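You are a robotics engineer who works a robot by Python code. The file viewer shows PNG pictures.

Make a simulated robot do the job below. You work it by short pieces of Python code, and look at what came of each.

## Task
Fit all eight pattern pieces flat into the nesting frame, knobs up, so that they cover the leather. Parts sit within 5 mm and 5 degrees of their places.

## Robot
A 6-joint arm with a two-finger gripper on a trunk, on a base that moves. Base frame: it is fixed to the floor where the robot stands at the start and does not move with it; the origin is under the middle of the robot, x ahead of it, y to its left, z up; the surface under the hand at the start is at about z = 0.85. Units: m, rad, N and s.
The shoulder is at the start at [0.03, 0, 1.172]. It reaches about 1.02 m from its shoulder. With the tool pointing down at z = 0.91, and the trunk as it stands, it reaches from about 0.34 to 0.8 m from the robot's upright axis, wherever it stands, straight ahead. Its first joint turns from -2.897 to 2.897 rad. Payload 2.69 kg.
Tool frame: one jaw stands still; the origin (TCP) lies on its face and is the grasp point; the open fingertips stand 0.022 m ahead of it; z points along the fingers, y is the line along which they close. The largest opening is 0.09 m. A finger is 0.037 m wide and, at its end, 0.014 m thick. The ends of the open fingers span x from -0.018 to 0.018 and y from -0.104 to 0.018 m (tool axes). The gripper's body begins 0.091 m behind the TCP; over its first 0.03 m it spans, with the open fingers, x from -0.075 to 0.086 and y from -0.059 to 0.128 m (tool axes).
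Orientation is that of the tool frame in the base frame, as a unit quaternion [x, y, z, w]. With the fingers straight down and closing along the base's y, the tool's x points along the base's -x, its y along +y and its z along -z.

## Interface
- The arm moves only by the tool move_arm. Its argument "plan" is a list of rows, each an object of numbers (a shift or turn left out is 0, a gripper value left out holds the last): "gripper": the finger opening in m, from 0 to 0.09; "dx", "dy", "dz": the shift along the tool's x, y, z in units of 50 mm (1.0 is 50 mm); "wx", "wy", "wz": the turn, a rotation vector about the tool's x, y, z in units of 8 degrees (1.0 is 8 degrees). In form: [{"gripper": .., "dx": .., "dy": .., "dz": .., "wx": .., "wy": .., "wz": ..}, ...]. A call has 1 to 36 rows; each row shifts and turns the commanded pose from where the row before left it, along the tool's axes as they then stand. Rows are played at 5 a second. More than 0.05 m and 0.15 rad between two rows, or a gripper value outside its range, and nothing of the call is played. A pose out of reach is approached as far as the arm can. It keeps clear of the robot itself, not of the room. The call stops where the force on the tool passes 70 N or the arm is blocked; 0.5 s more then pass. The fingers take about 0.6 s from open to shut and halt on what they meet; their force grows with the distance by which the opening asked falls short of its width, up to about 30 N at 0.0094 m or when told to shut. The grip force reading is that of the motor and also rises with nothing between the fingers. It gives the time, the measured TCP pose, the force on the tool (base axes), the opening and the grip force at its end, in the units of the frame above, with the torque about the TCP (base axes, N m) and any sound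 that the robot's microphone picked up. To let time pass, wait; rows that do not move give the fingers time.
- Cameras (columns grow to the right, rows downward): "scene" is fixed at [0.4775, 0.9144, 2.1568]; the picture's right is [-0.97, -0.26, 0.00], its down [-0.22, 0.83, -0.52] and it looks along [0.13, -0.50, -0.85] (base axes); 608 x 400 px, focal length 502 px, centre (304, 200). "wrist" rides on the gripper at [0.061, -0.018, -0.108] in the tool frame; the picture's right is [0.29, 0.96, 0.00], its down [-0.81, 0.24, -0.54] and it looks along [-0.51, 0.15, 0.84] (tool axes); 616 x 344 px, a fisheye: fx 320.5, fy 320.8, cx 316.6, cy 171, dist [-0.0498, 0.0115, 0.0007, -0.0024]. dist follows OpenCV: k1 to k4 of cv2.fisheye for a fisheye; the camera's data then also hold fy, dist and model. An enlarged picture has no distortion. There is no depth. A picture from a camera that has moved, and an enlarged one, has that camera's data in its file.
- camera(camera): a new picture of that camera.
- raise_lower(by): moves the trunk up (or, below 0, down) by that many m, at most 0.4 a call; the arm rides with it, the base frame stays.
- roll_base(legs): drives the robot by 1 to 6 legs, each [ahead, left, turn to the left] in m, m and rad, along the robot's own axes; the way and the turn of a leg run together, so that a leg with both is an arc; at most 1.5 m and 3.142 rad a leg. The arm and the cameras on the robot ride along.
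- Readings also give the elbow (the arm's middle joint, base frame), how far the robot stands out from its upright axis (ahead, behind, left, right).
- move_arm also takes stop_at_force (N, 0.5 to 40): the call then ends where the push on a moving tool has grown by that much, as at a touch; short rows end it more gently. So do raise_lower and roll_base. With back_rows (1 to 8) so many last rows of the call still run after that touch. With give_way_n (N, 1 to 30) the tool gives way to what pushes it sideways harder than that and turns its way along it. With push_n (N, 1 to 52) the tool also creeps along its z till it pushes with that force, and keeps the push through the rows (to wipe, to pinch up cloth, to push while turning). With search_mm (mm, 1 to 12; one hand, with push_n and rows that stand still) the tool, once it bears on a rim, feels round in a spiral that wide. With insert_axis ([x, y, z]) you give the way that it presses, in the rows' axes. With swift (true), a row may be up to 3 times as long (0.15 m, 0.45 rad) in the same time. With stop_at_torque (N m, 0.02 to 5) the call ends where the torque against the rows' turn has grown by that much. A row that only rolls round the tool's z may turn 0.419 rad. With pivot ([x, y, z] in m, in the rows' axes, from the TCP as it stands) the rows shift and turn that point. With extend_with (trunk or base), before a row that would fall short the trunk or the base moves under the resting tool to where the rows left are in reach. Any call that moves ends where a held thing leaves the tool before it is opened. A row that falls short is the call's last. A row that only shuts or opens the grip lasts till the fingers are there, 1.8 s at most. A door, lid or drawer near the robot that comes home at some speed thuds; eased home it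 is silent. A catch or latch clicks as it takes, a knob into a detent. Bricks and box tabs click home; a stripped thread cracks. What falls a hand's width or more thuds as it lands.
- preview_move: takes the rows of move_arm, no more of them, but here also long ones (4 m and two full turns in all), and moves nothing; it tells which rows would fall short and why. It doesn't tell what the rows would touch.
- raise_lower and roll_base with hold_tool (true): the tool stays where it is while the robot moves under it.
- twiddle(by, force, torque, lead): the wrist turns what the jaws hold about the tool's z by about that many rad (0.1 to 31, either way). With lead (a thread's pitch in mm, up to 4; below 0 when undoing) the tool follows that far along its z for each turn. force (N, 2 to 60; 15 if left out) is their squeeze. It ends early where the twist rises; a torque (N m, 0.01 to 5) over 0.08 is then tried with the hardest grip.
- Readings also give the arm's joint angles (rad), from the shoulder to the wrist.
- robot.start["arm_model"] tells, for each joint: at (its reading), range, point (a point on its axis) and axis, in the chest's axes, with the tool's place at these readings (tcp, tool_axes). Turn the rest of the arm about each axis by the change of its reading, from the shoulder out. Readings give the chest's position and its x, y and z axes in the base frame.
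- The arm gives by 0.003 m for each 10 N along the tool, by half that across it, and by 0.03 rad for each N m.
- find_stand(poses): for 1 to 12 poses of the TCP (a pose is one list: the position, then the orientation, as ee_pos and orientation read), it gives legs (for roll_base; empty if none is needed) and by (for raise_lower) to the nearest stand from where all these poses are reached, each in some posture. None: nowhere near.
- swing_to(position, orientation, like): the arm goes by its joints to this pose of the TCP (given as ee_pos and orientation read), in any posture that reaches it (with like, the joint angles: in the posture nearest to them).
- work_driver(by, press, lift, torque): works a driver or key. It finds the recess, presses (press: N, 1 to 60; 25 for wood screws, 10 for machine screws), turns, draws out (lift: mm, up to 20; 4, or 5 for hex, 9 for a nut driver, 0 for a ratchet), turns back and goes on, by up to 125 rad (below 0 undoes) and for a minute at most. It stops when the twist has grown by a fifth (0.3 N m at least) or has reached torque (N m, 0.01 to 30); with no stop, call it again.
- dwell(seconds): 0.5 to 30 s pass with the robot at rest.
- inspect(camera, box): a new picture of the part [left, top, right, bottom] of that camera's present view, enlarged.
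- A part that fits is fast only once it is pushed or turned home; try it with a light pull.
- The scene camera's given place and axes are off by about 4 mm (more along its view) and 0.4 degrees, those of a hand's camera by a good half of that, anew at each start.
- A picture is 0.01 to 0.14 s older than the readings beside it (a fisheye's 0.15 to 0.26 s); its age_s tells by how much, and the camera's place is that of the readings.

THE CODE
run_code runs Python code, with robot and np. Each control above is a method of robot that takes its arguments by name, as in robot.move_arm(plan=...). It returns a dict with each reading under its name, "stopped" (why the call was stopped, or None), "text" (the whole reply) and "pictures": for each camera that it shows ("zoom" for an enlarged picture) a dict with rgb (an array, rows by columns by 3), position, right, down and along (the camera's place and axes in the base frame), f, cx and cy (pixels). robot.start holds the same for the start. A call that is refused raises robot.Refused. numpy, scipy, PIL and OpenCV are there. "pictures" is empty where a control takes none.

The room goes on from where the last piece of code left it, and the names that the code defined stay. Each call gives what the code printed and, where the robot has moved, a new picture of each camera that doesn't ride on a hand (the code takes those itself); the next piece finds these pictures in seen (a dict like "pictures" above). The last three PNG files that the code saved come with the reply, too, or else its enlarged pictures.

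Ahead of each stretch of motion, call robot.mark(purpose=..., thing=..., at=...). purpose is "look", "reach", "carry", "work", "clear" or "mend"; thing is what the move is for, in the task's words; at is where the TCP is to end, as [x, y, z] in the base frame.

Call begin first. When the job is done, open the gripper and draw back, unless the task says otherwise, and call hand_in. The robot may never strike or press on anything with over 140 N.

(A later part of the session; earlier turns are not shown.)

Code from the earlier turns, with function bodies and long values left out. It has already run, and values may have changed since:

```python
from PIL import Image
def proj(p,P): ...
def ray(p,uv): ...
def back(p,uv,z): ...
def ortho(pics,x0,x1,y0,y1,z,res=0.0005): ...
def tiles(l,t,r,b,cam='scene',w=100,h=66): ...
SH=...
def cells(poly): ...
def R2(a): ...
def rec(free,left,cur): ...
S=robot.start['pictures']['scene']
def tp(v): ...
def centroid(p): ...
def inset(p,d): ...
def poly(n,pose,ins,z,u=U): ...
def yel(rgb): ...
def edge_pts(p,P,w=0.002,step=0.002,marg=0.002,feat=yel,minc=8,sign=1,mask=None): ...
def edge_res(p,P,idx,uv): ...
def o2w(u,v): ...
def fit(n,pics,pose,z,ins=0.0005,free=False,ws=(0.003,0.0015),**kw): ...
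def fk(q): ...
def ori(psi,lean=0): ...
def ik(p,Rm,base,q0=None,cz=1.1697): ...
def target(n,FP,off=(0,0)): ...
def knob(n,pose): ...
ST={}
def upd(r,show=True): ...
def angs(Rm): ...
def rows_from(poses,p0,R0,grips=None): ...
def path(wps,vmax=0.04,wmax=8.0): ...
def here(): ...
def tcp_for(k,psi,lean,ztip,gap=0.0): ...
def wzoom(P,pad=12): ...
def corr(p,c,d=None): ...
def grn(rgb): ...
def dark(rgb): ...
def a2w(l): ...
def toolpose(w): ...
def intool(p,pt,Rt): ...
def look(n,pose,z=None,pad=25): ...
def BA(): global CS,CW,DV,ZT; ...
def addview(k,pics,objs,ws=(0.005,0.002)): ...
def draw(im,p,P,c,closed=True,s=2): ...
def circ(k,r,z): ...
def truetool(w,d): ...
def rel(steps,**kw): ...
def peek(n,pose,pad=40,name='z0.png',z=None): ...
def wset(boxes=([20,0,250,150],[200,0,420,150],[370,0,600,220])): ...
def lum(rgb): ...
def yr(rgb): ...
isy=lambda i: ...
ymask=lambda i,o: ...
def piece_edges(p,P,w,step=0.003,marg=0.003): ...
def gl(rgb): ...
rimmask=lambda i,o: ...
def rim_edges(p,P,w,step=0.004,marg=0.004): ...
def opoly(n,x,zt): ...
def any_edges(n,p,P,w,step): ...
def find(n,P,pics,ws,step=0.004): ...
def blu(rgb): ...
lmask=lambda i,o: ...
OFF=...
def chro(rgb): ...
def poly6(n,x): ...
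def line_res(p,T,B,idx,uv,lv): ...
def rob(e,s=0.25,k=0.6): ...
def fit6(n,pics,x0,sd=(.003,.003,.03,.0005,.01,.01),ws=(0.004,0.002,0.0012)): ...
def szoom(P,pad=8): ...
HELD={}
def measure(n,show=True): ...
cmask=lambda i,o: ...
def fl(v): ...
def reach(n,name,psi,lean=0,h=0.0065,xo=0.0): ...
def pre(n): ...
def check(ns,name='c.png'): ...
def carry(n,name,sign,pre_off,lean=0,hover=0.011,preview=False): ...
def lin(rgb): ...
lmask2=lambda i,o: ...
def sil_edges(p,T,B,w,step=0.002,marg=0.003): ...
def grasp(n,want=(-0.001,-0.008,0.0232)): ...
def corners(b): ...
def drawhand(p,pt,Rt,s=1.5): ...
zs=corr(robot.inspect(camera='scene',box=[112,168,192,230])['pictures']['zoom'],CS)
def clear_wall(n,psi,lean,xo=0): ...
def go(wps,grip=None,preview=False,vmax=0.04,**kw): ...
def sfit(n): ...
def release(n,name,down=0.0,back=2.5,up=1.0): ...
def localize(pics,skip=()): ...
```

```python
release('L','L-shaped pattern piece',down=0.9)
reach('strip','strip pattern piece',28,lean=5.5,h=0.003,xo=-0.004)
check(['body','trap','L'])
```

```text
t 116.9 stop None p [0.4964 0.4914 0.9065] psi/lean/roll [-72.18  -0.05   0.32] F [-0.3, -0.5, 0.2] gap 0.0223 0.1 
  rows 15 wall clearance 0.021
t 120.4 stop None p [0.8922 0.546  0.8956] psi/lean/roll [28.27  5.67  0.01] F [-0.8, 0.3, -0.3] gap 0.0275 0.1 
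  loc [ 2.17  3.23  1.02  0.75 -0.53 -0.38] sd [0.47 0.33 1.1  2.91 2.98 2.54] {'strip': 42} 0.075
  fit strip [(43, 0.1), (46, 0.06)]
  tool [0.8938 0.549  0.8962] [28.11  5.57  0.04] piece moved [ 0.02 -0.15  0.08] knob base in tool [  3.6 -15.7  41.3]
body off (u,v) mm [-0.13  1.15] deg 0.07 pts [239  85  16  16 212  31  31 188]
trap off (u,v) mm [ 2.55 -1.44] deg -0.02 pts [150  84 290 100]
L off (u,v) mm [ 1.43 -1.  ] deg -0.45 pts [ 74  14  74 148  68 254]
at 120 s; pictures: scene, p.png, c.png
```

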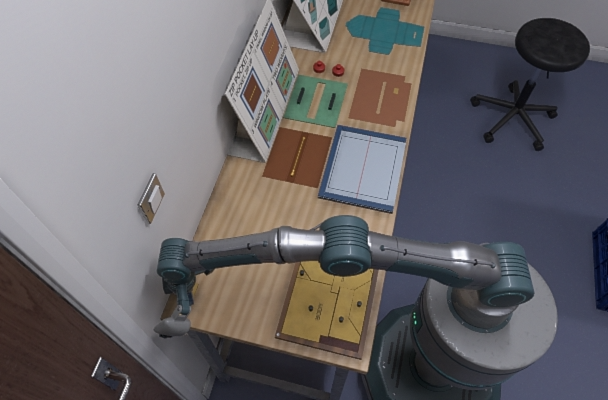

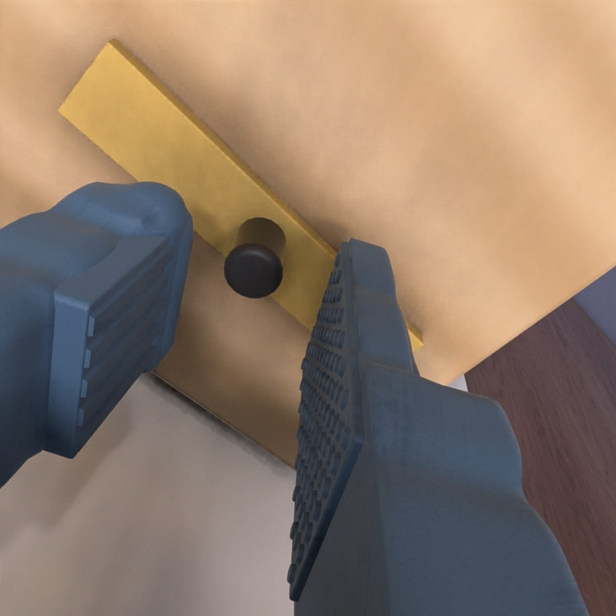

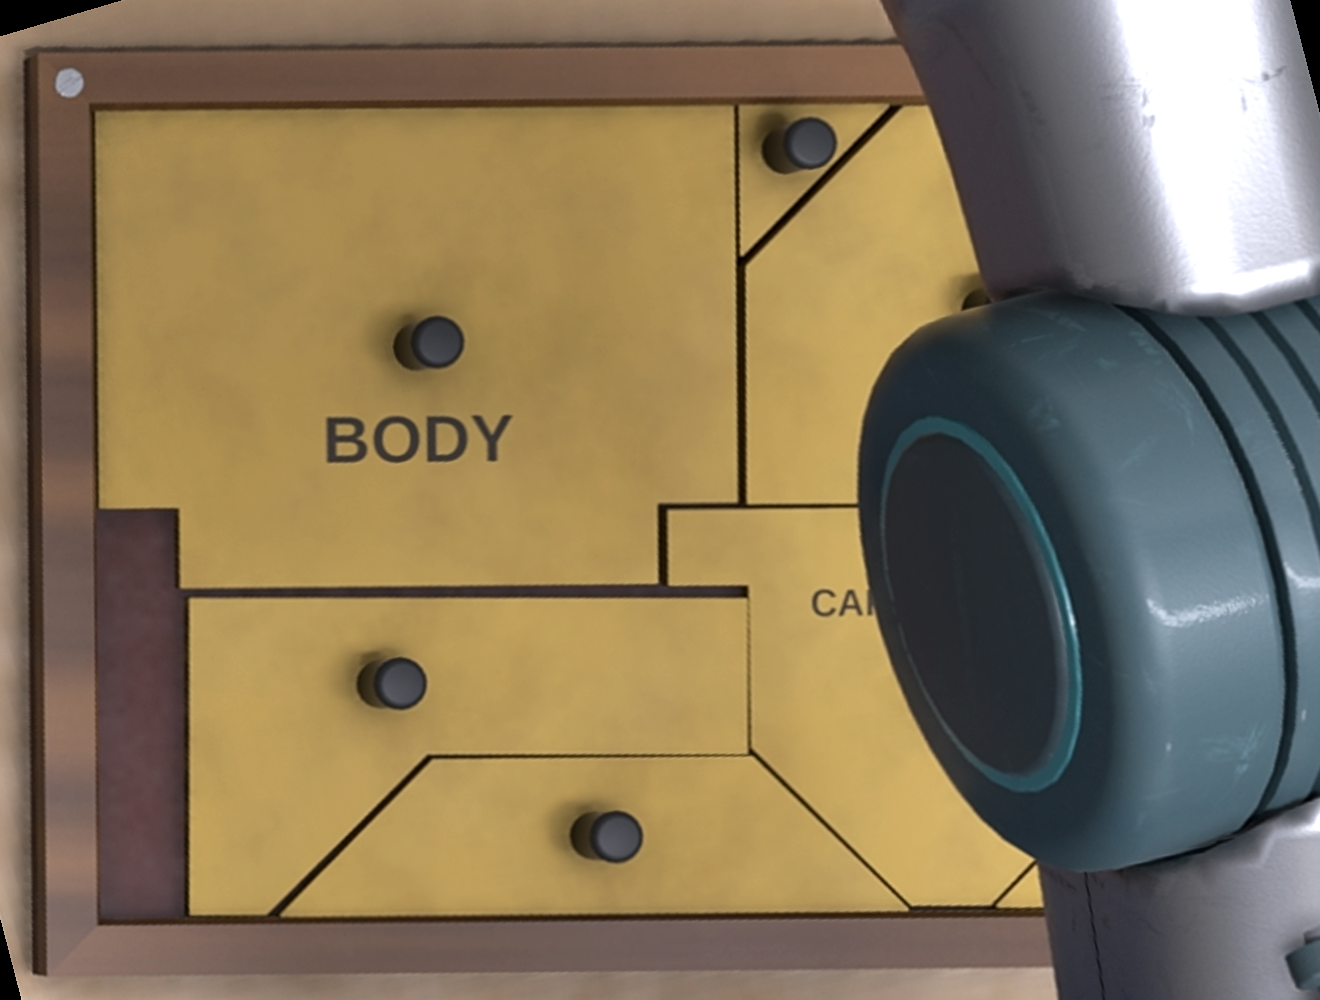

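```python
OFF['strip']=(-0.6,0.0)
grasp('strip',want=(0.0,-0.0075,0.0238))
carry('strip','strip pattern piece',1,(-0.6,3.0),lean=5.5,hover=0.016)
measure('strip'); sfit('strip'); print(HELD['kb2']*1000, ST['r']['joint angles'])
```

```text
t 122.0 stop None p [0.8942 0.5382 0.879 ] psi/lean/roll [28.16  5.45 -0.05] F [0.4, -0.2, 0.5] gap 0.0201 0.0 
  loc [ 0.98 -0.02  0.32 -0.02 -0.08  0.07] sd [0.55 1.5  1.22 2.97 2.99 2.82] {'strip': 17} 0.043
  fit strip [(10, 0.07), (18, 0.02)]
  tool [0.8957 0.537  0.8789] [28.11  5.41  0.06] piece moved [ 0.03 -0.    0.03] knob base in tool [-2.2 -4.1 24.5]
t 122.8 stop None p [0.8935 0.5387 0.8786] psi/lean/roll [28.16  5.34 -0.08] F [0.4, 0.2, 0.4] gap 0.011 29.0 
carry to [0.4808 0.5429 0.8821] 119.81578337667156
  rows 16 wall clearance 0.017
t 126.7 stop None p [0.4781 0.5424 0.8969] psi/lean/roll [119.93   5.72   0.27] F [-0.1, 0.6, 0.6] gap 0.011 30.1 
  loc [-0.85  1.73 -1.61 -0.68  2.09 -0.36] sd [0.14 0.14 0.2  2.33 1.79 1.2 ] {'frame': 69, 'body': 61, 'L': 88, 'trap': 74} 0.106
  fit strip [(13, 0.22), (19, 0.23), (29, 0.11)]
  tool [0.4771 0.5442 0.8959] [119.81   5.72   0.11] 
  need knob shift [ 0.07 -0.57] yaw 0.72 height over seat 13.12 tilt [0.03 0.69]
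  fit strip [(22, 0.04)]
  scene says: need [0.46 0.71] yaw 0.47
[-1.116  -6.7405 24.2455] [-0.469, 0.283, 0.0, 2.29, 0.185, 0.576, -1.782]
at 127 s; pictures: scene, p.png, m.png
```

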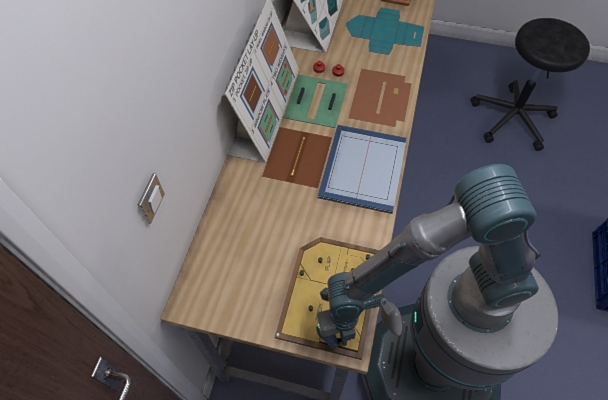

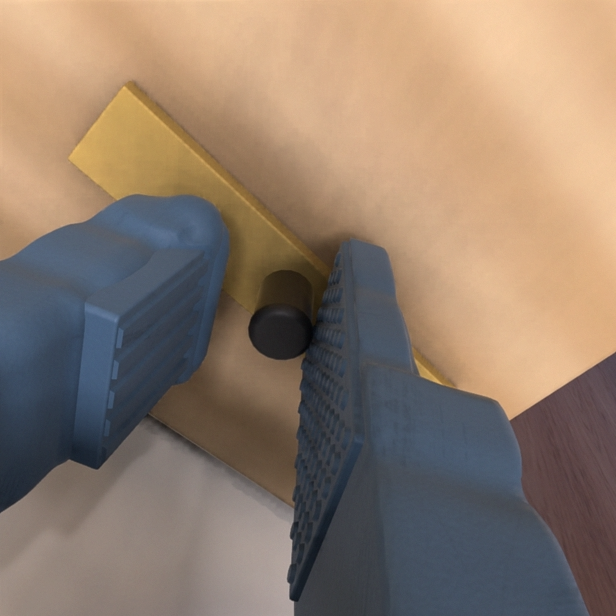

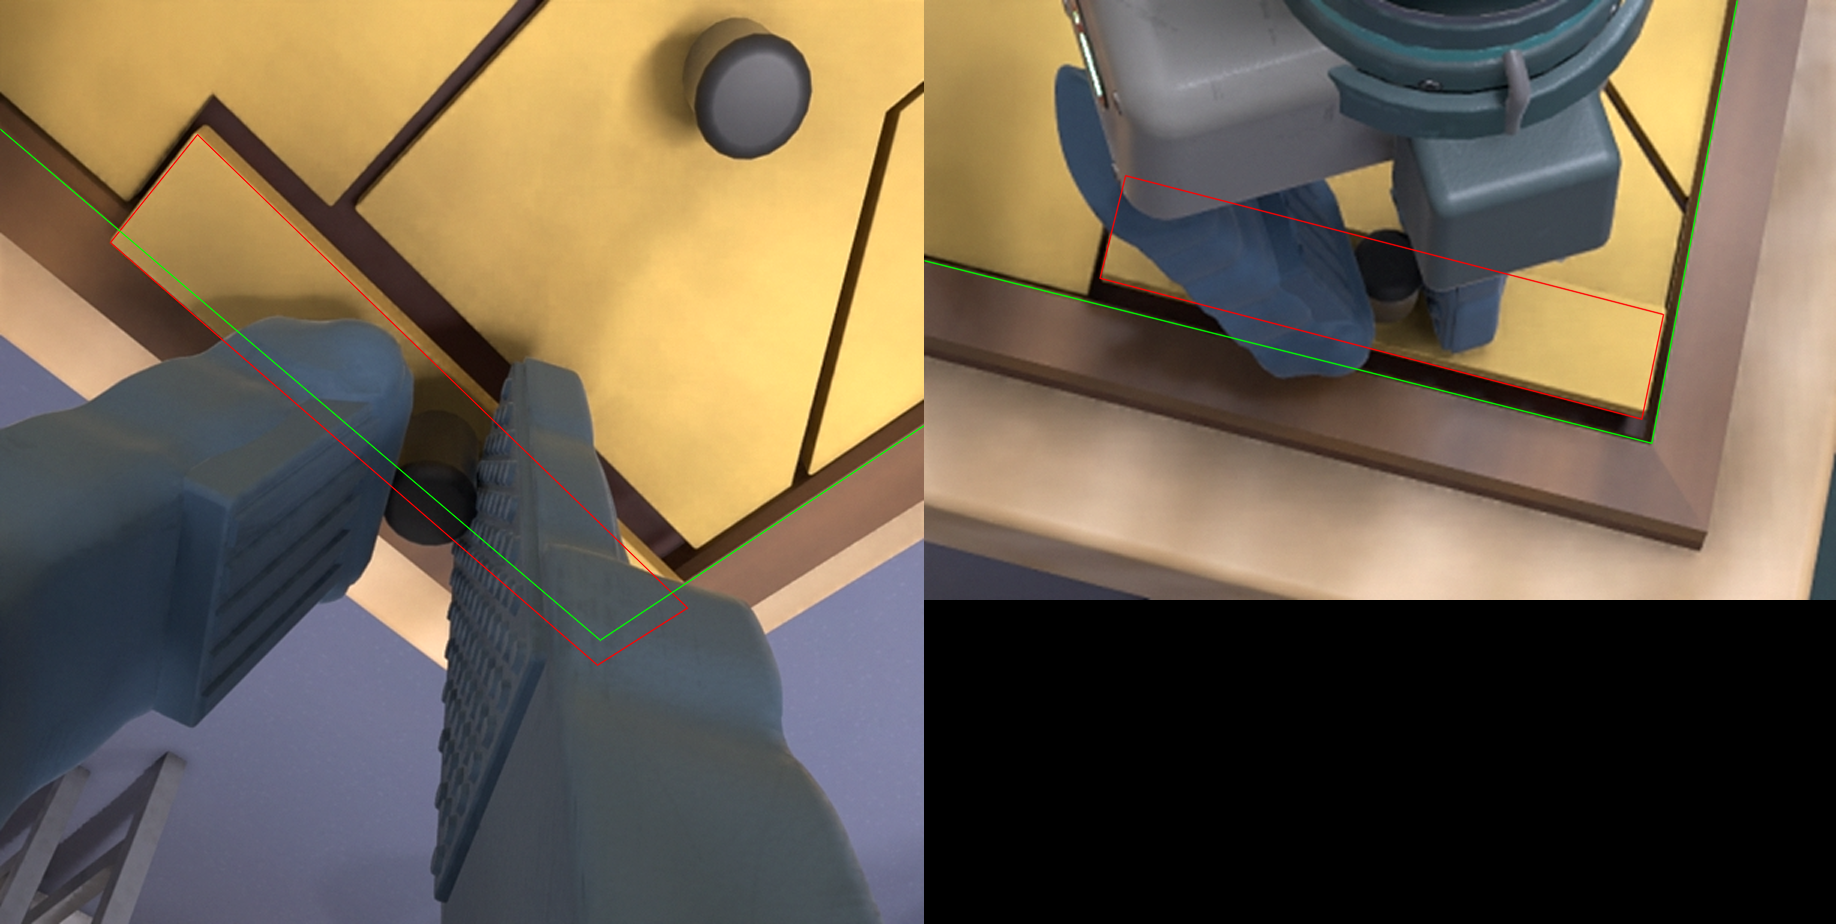

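```python
rel([([0.3,0.3,-2.6],0.55,None),([0,0,-3.0],0,None),([0,0,-1.4],0,None)],stop_at_force=5)
measure('strip'); sfit('strip'); print(HELD['kb2']*1000)
```

```text
t 127.6 stop None p [0.479  0.5446 0.8903] psi/lean/roll [120.29   5.86   0.07] F [0.2, -0.5, 1.2] gap 0.011 29.8 
  loc [-1.91  1.58 -1.68 -0.63  1.71  0.07] sd [0.14 0.13 0.19 2.34 1.73 1.22] {'frame': 64, 'body': 59, 'L': 90, 'trap': 72} 0.101
  fit strip [(17, 0.08), (24, 0.09), (32, 0.05)]
  tool [0.4777 0.5456 0.8899] [120.27   5.7    0.16] 
  need knob shift [-0.56 -1.42] yaw -0.11 height over seat 7.45 tilt [0.23 0.3 ]
  fit strip [(33, 0.09)]
  scene says: need [-0.55 -1.4 ] yaw -0.15
[-0.5558 -6.4798 23.8628]
at 128 s; pictures: scene, m.png
```

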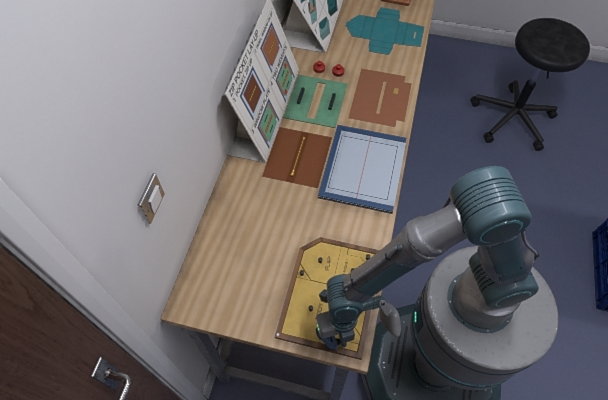

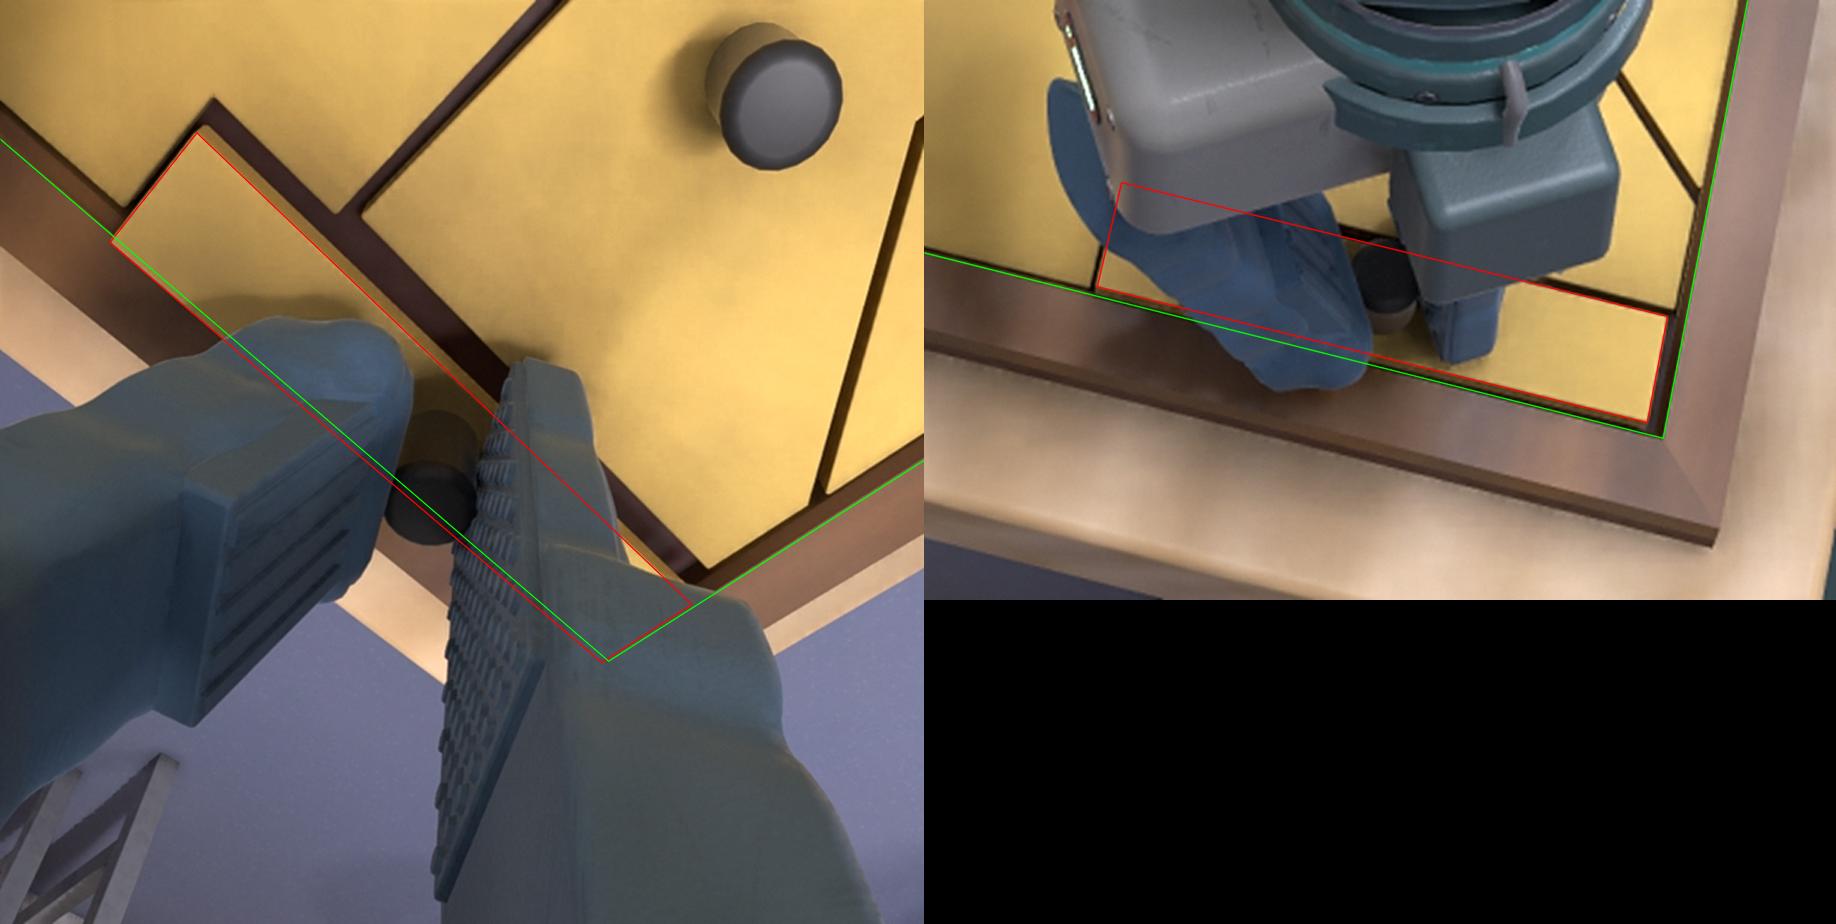

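```python
rel([([-0.4,-1.3,-1.2],0,None),([0,0,-2.2],0,None),([0,0,-2.0],0,None),([0,0,-1.4],0,None)],stop_at_force=6)
measure('strip'); sfit('strip'); print(HELD['kb2']*1000)
```

```text
t 128.8 stop None p [0.4787 0.5427 0.8841] psi/lean/roll [120.44   5.72   0.3 ] F [-0.7, 2.5, 3.0] gap 0.011 29.6 
  loc [-1.12  1.18 -2.43 -1.18  2.51 -0.54] sd [0.13 0.12 0.18 2.34 1.67 1.23] {'frame': 59, 'body': 60, 'L': 86, 'trap': 69} 0.08
  fit strip [(22, 0.09), (3, 0.01), (27, 0.04), (35, 0.21)]
  tool [0.4778 0.5449 0.882 ] [120.26   5.69   0.14] 
  need knob shift [-0.57 -0.25] yaw -0.27 height over seat 0.32 tilt [0.08 0.35]
  fit strip [(35, 0.09)]
  scene says: need [-0.44  0.  ] yaw -0.1
[-0.2759 -6.1457 23.0978]
at 129 s; pictures: scene, m.png
```

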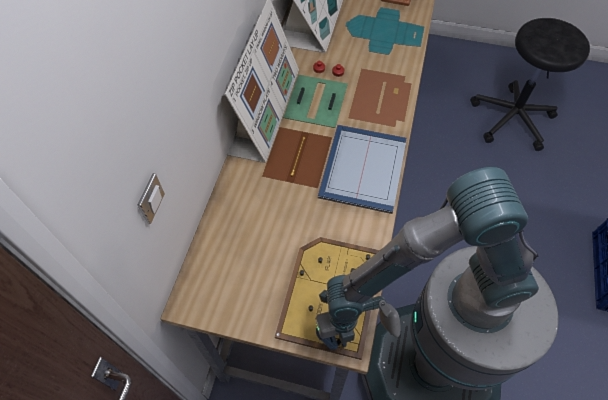

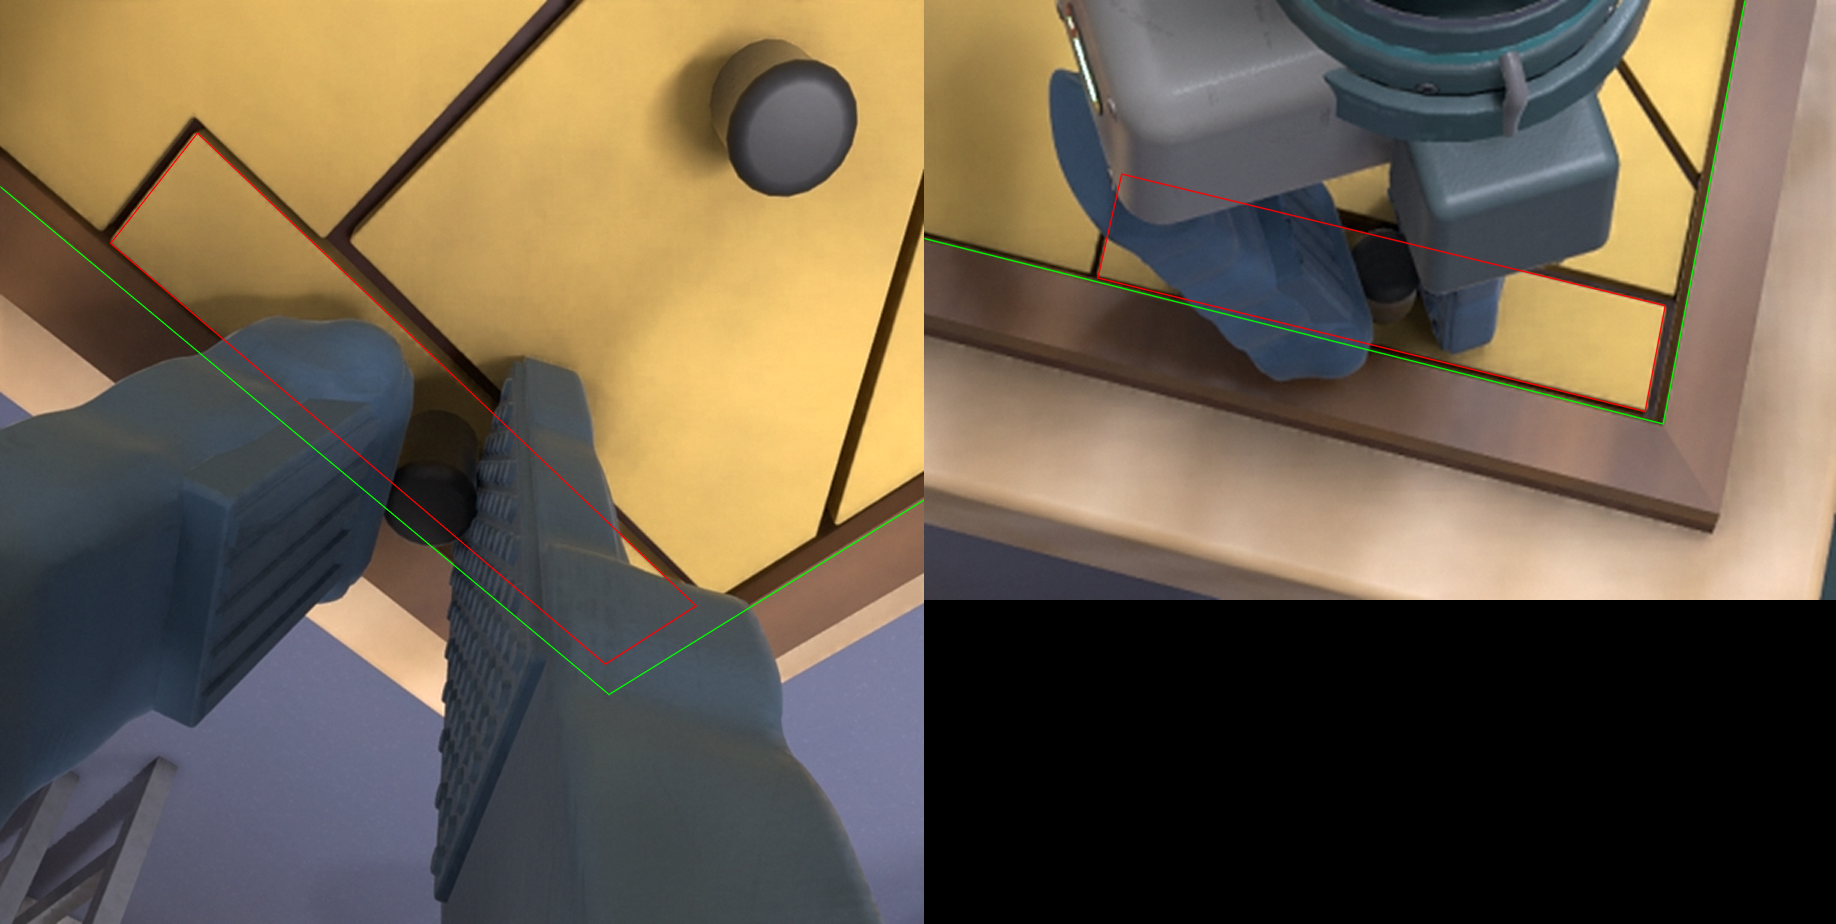

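```python
release('strip','strip pattern piece',back=2.0,up=2.5)
robot.mark(purpose='clear',thing='nesting frame',at=[0.53,0.24,1.04])
go([[0.485,0.51,0.98,117,4],[0.53,0.24,1.04,105,0]],grip=0.09)
check(list(SH))
z=robot.inspect(camera='wrist',box=[70,60,400,344])['pictures']['zoom']
Image.fromarray(z['rgb']).resize((1232,1232),Image.LANCZOS).save('z0.png')
Image.fromarray(robot.inspect(camera='scene',box=[270,230,390,365])['pictures']['zoom']['rgb']).resize((1216,800),Image.LANCZOS).save('z1.png')
```

```text
t 131.0 stop None p [0.4754 0.5406 0.9071] psi/lean/roll [120.29   5.76   0.13] F [0.0, -1.2, 0.2] gap 0.022 0.2 
  rows 12 wall clearance 0.363
t 134.4 stop None p [0.5321 0.2383 1.0409] psi/lean/roll [105.11   0.23   0.11] F [-0.1, 0.4, -0.4] gap 0.0902 0.2 
strip off (u,v) mm [-0.78  1.34] deg 0.18 pts [79 14 94 14]
hook off (u,v) mm [ 1.58 -0.85] deg -0.29 pts [65 12 34 74 39]
trap off (u,v) mm [ 2.55 -1.43] deg -0.03 pts [150  83 288 100]
card off (u,v) mm [1.73 0.25] deg -0.14 pts [212  28  26  72 104  20  78  36  16  14]
L off (u,v) mm [ 1.4  -0.98] deg -0.45 pts [ 74  14  77 150  68 254]
body off (u,v) mm [-0.14  1.17] deg 0.06 pts [239  85  16  16 212  26  31 188]
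flap off (u,v) mm [1.24 0.71] deg -0.15 pts [ 34 102 108 174  52  52]
tri off (u,v) mm [0.24 1.46] deg 0.01 pts [68 71 68]
at 134 s; pictures: scene, c.png, z0.png, z1.png
```

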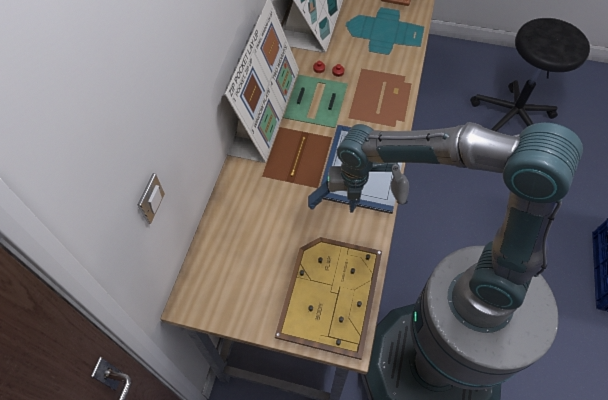

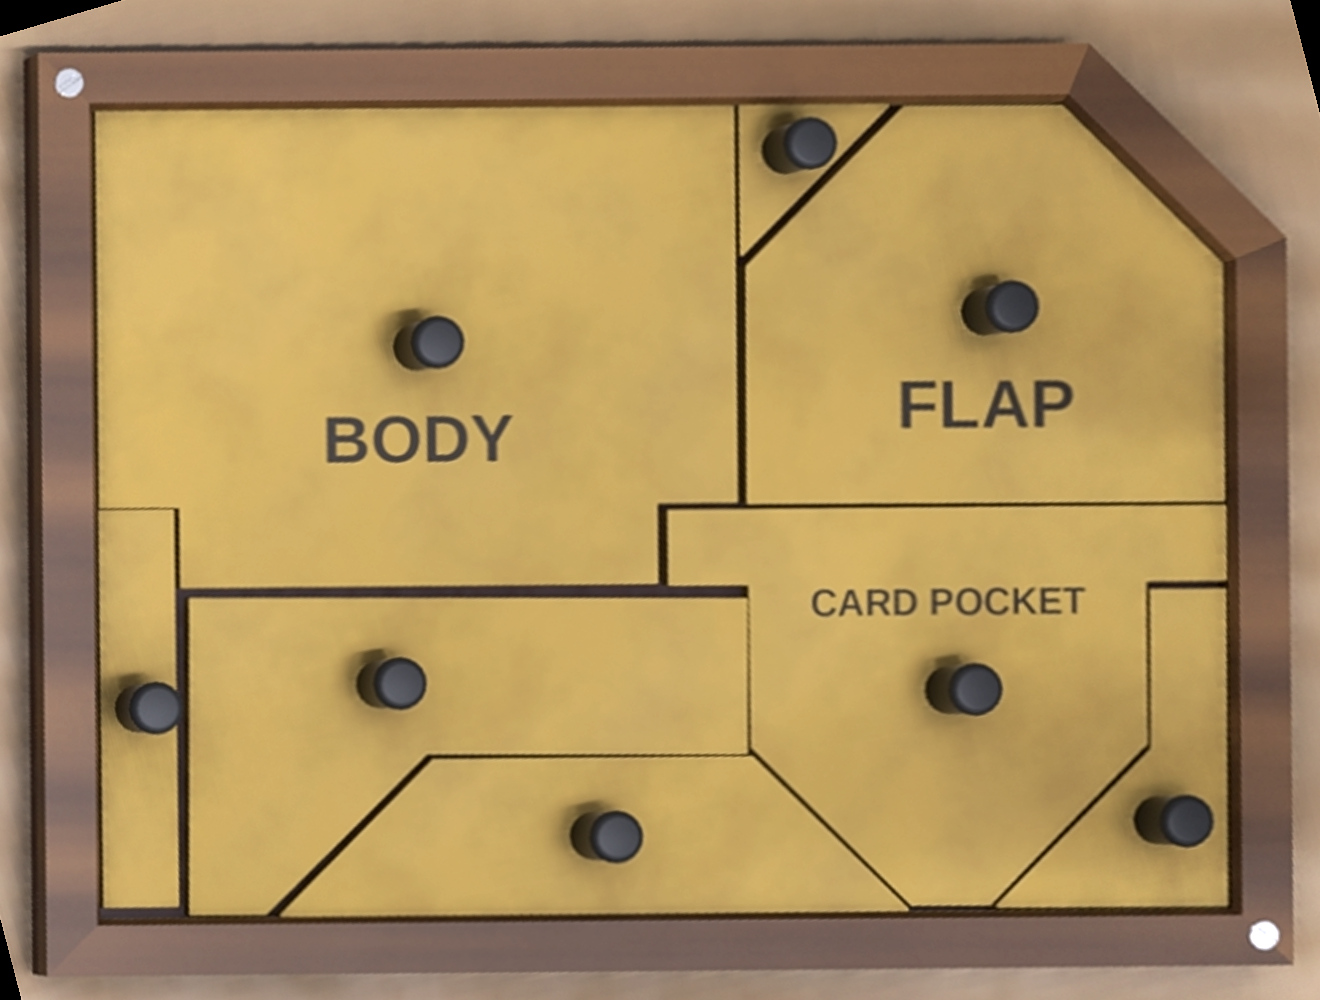

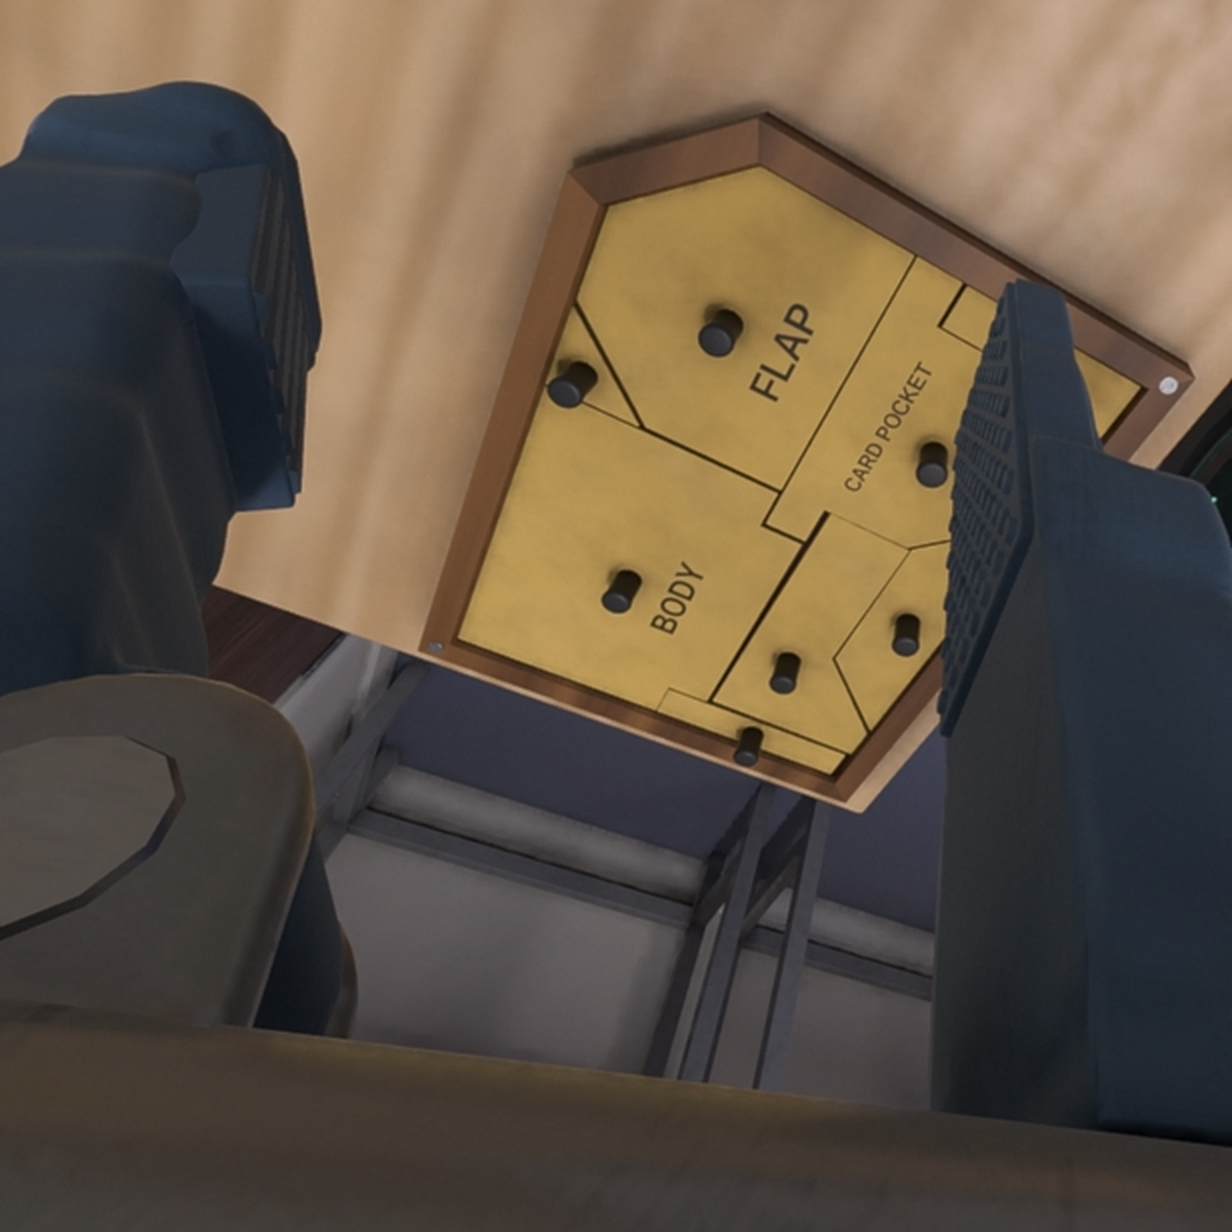

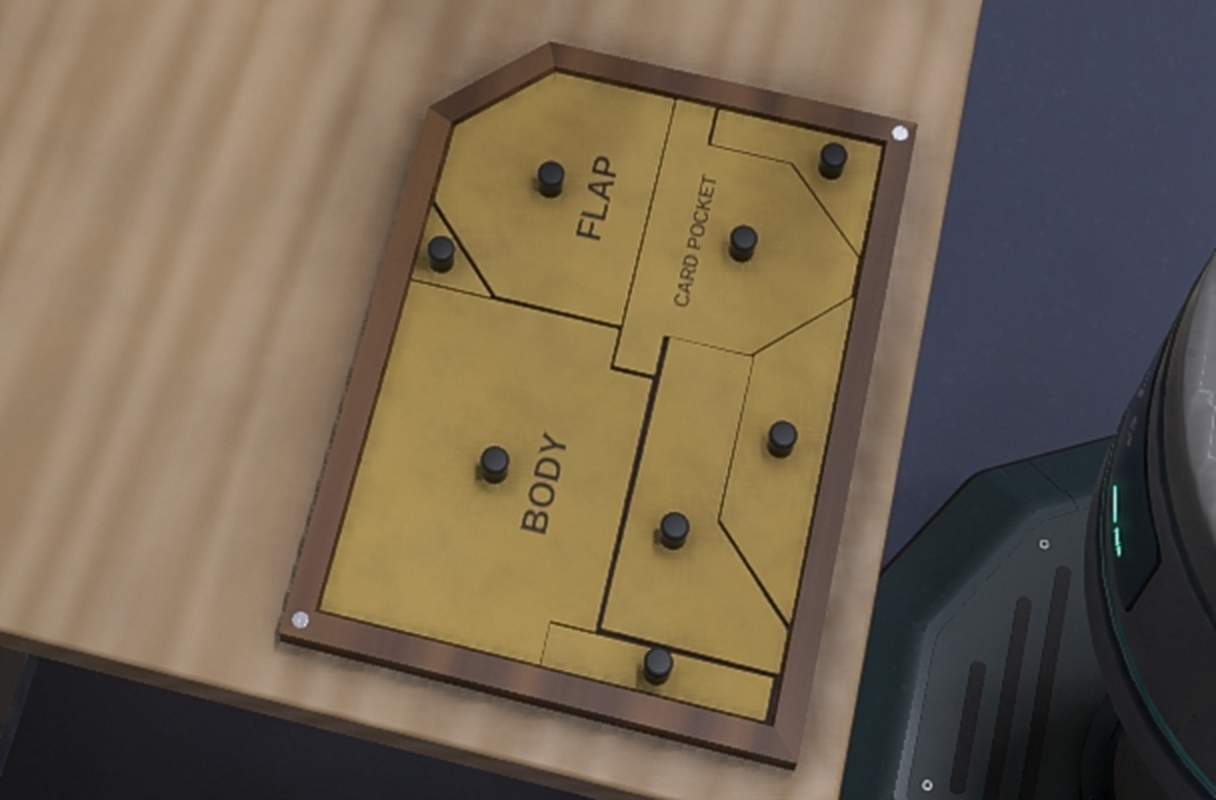

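```python
s2=robot.camera(camera='scene')['pictures']['scene']
z2=robot.inspect(camera='scene',box=[112,168,192,230])['pictures']['zoom']
Image.fromarray(np.vstack([np.hstack([S['rgb'],s2['rgb']]),np.hstack([zs['rgb'],z2['rgb']])])).save('z0.png')
```

```text
at 134 s; pictures: z0.png
```

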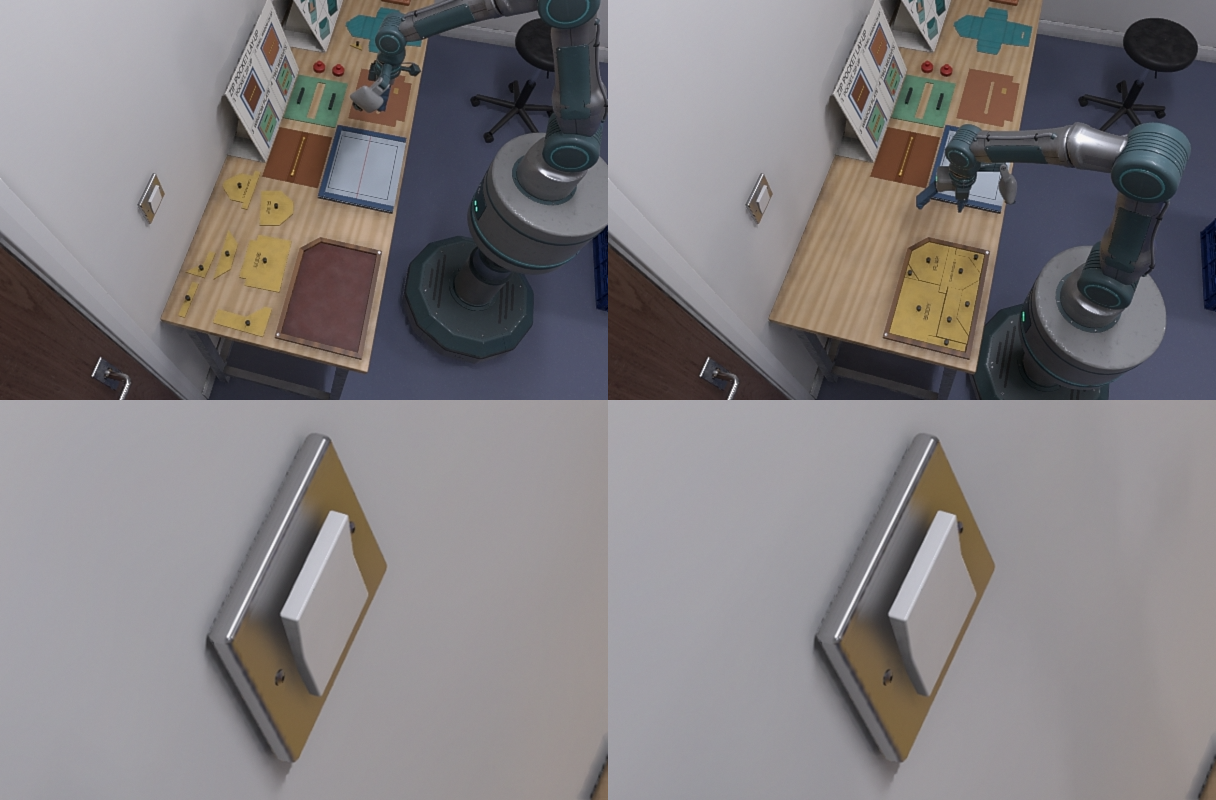

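Request:
hand_in()

```text
Handed in.
```

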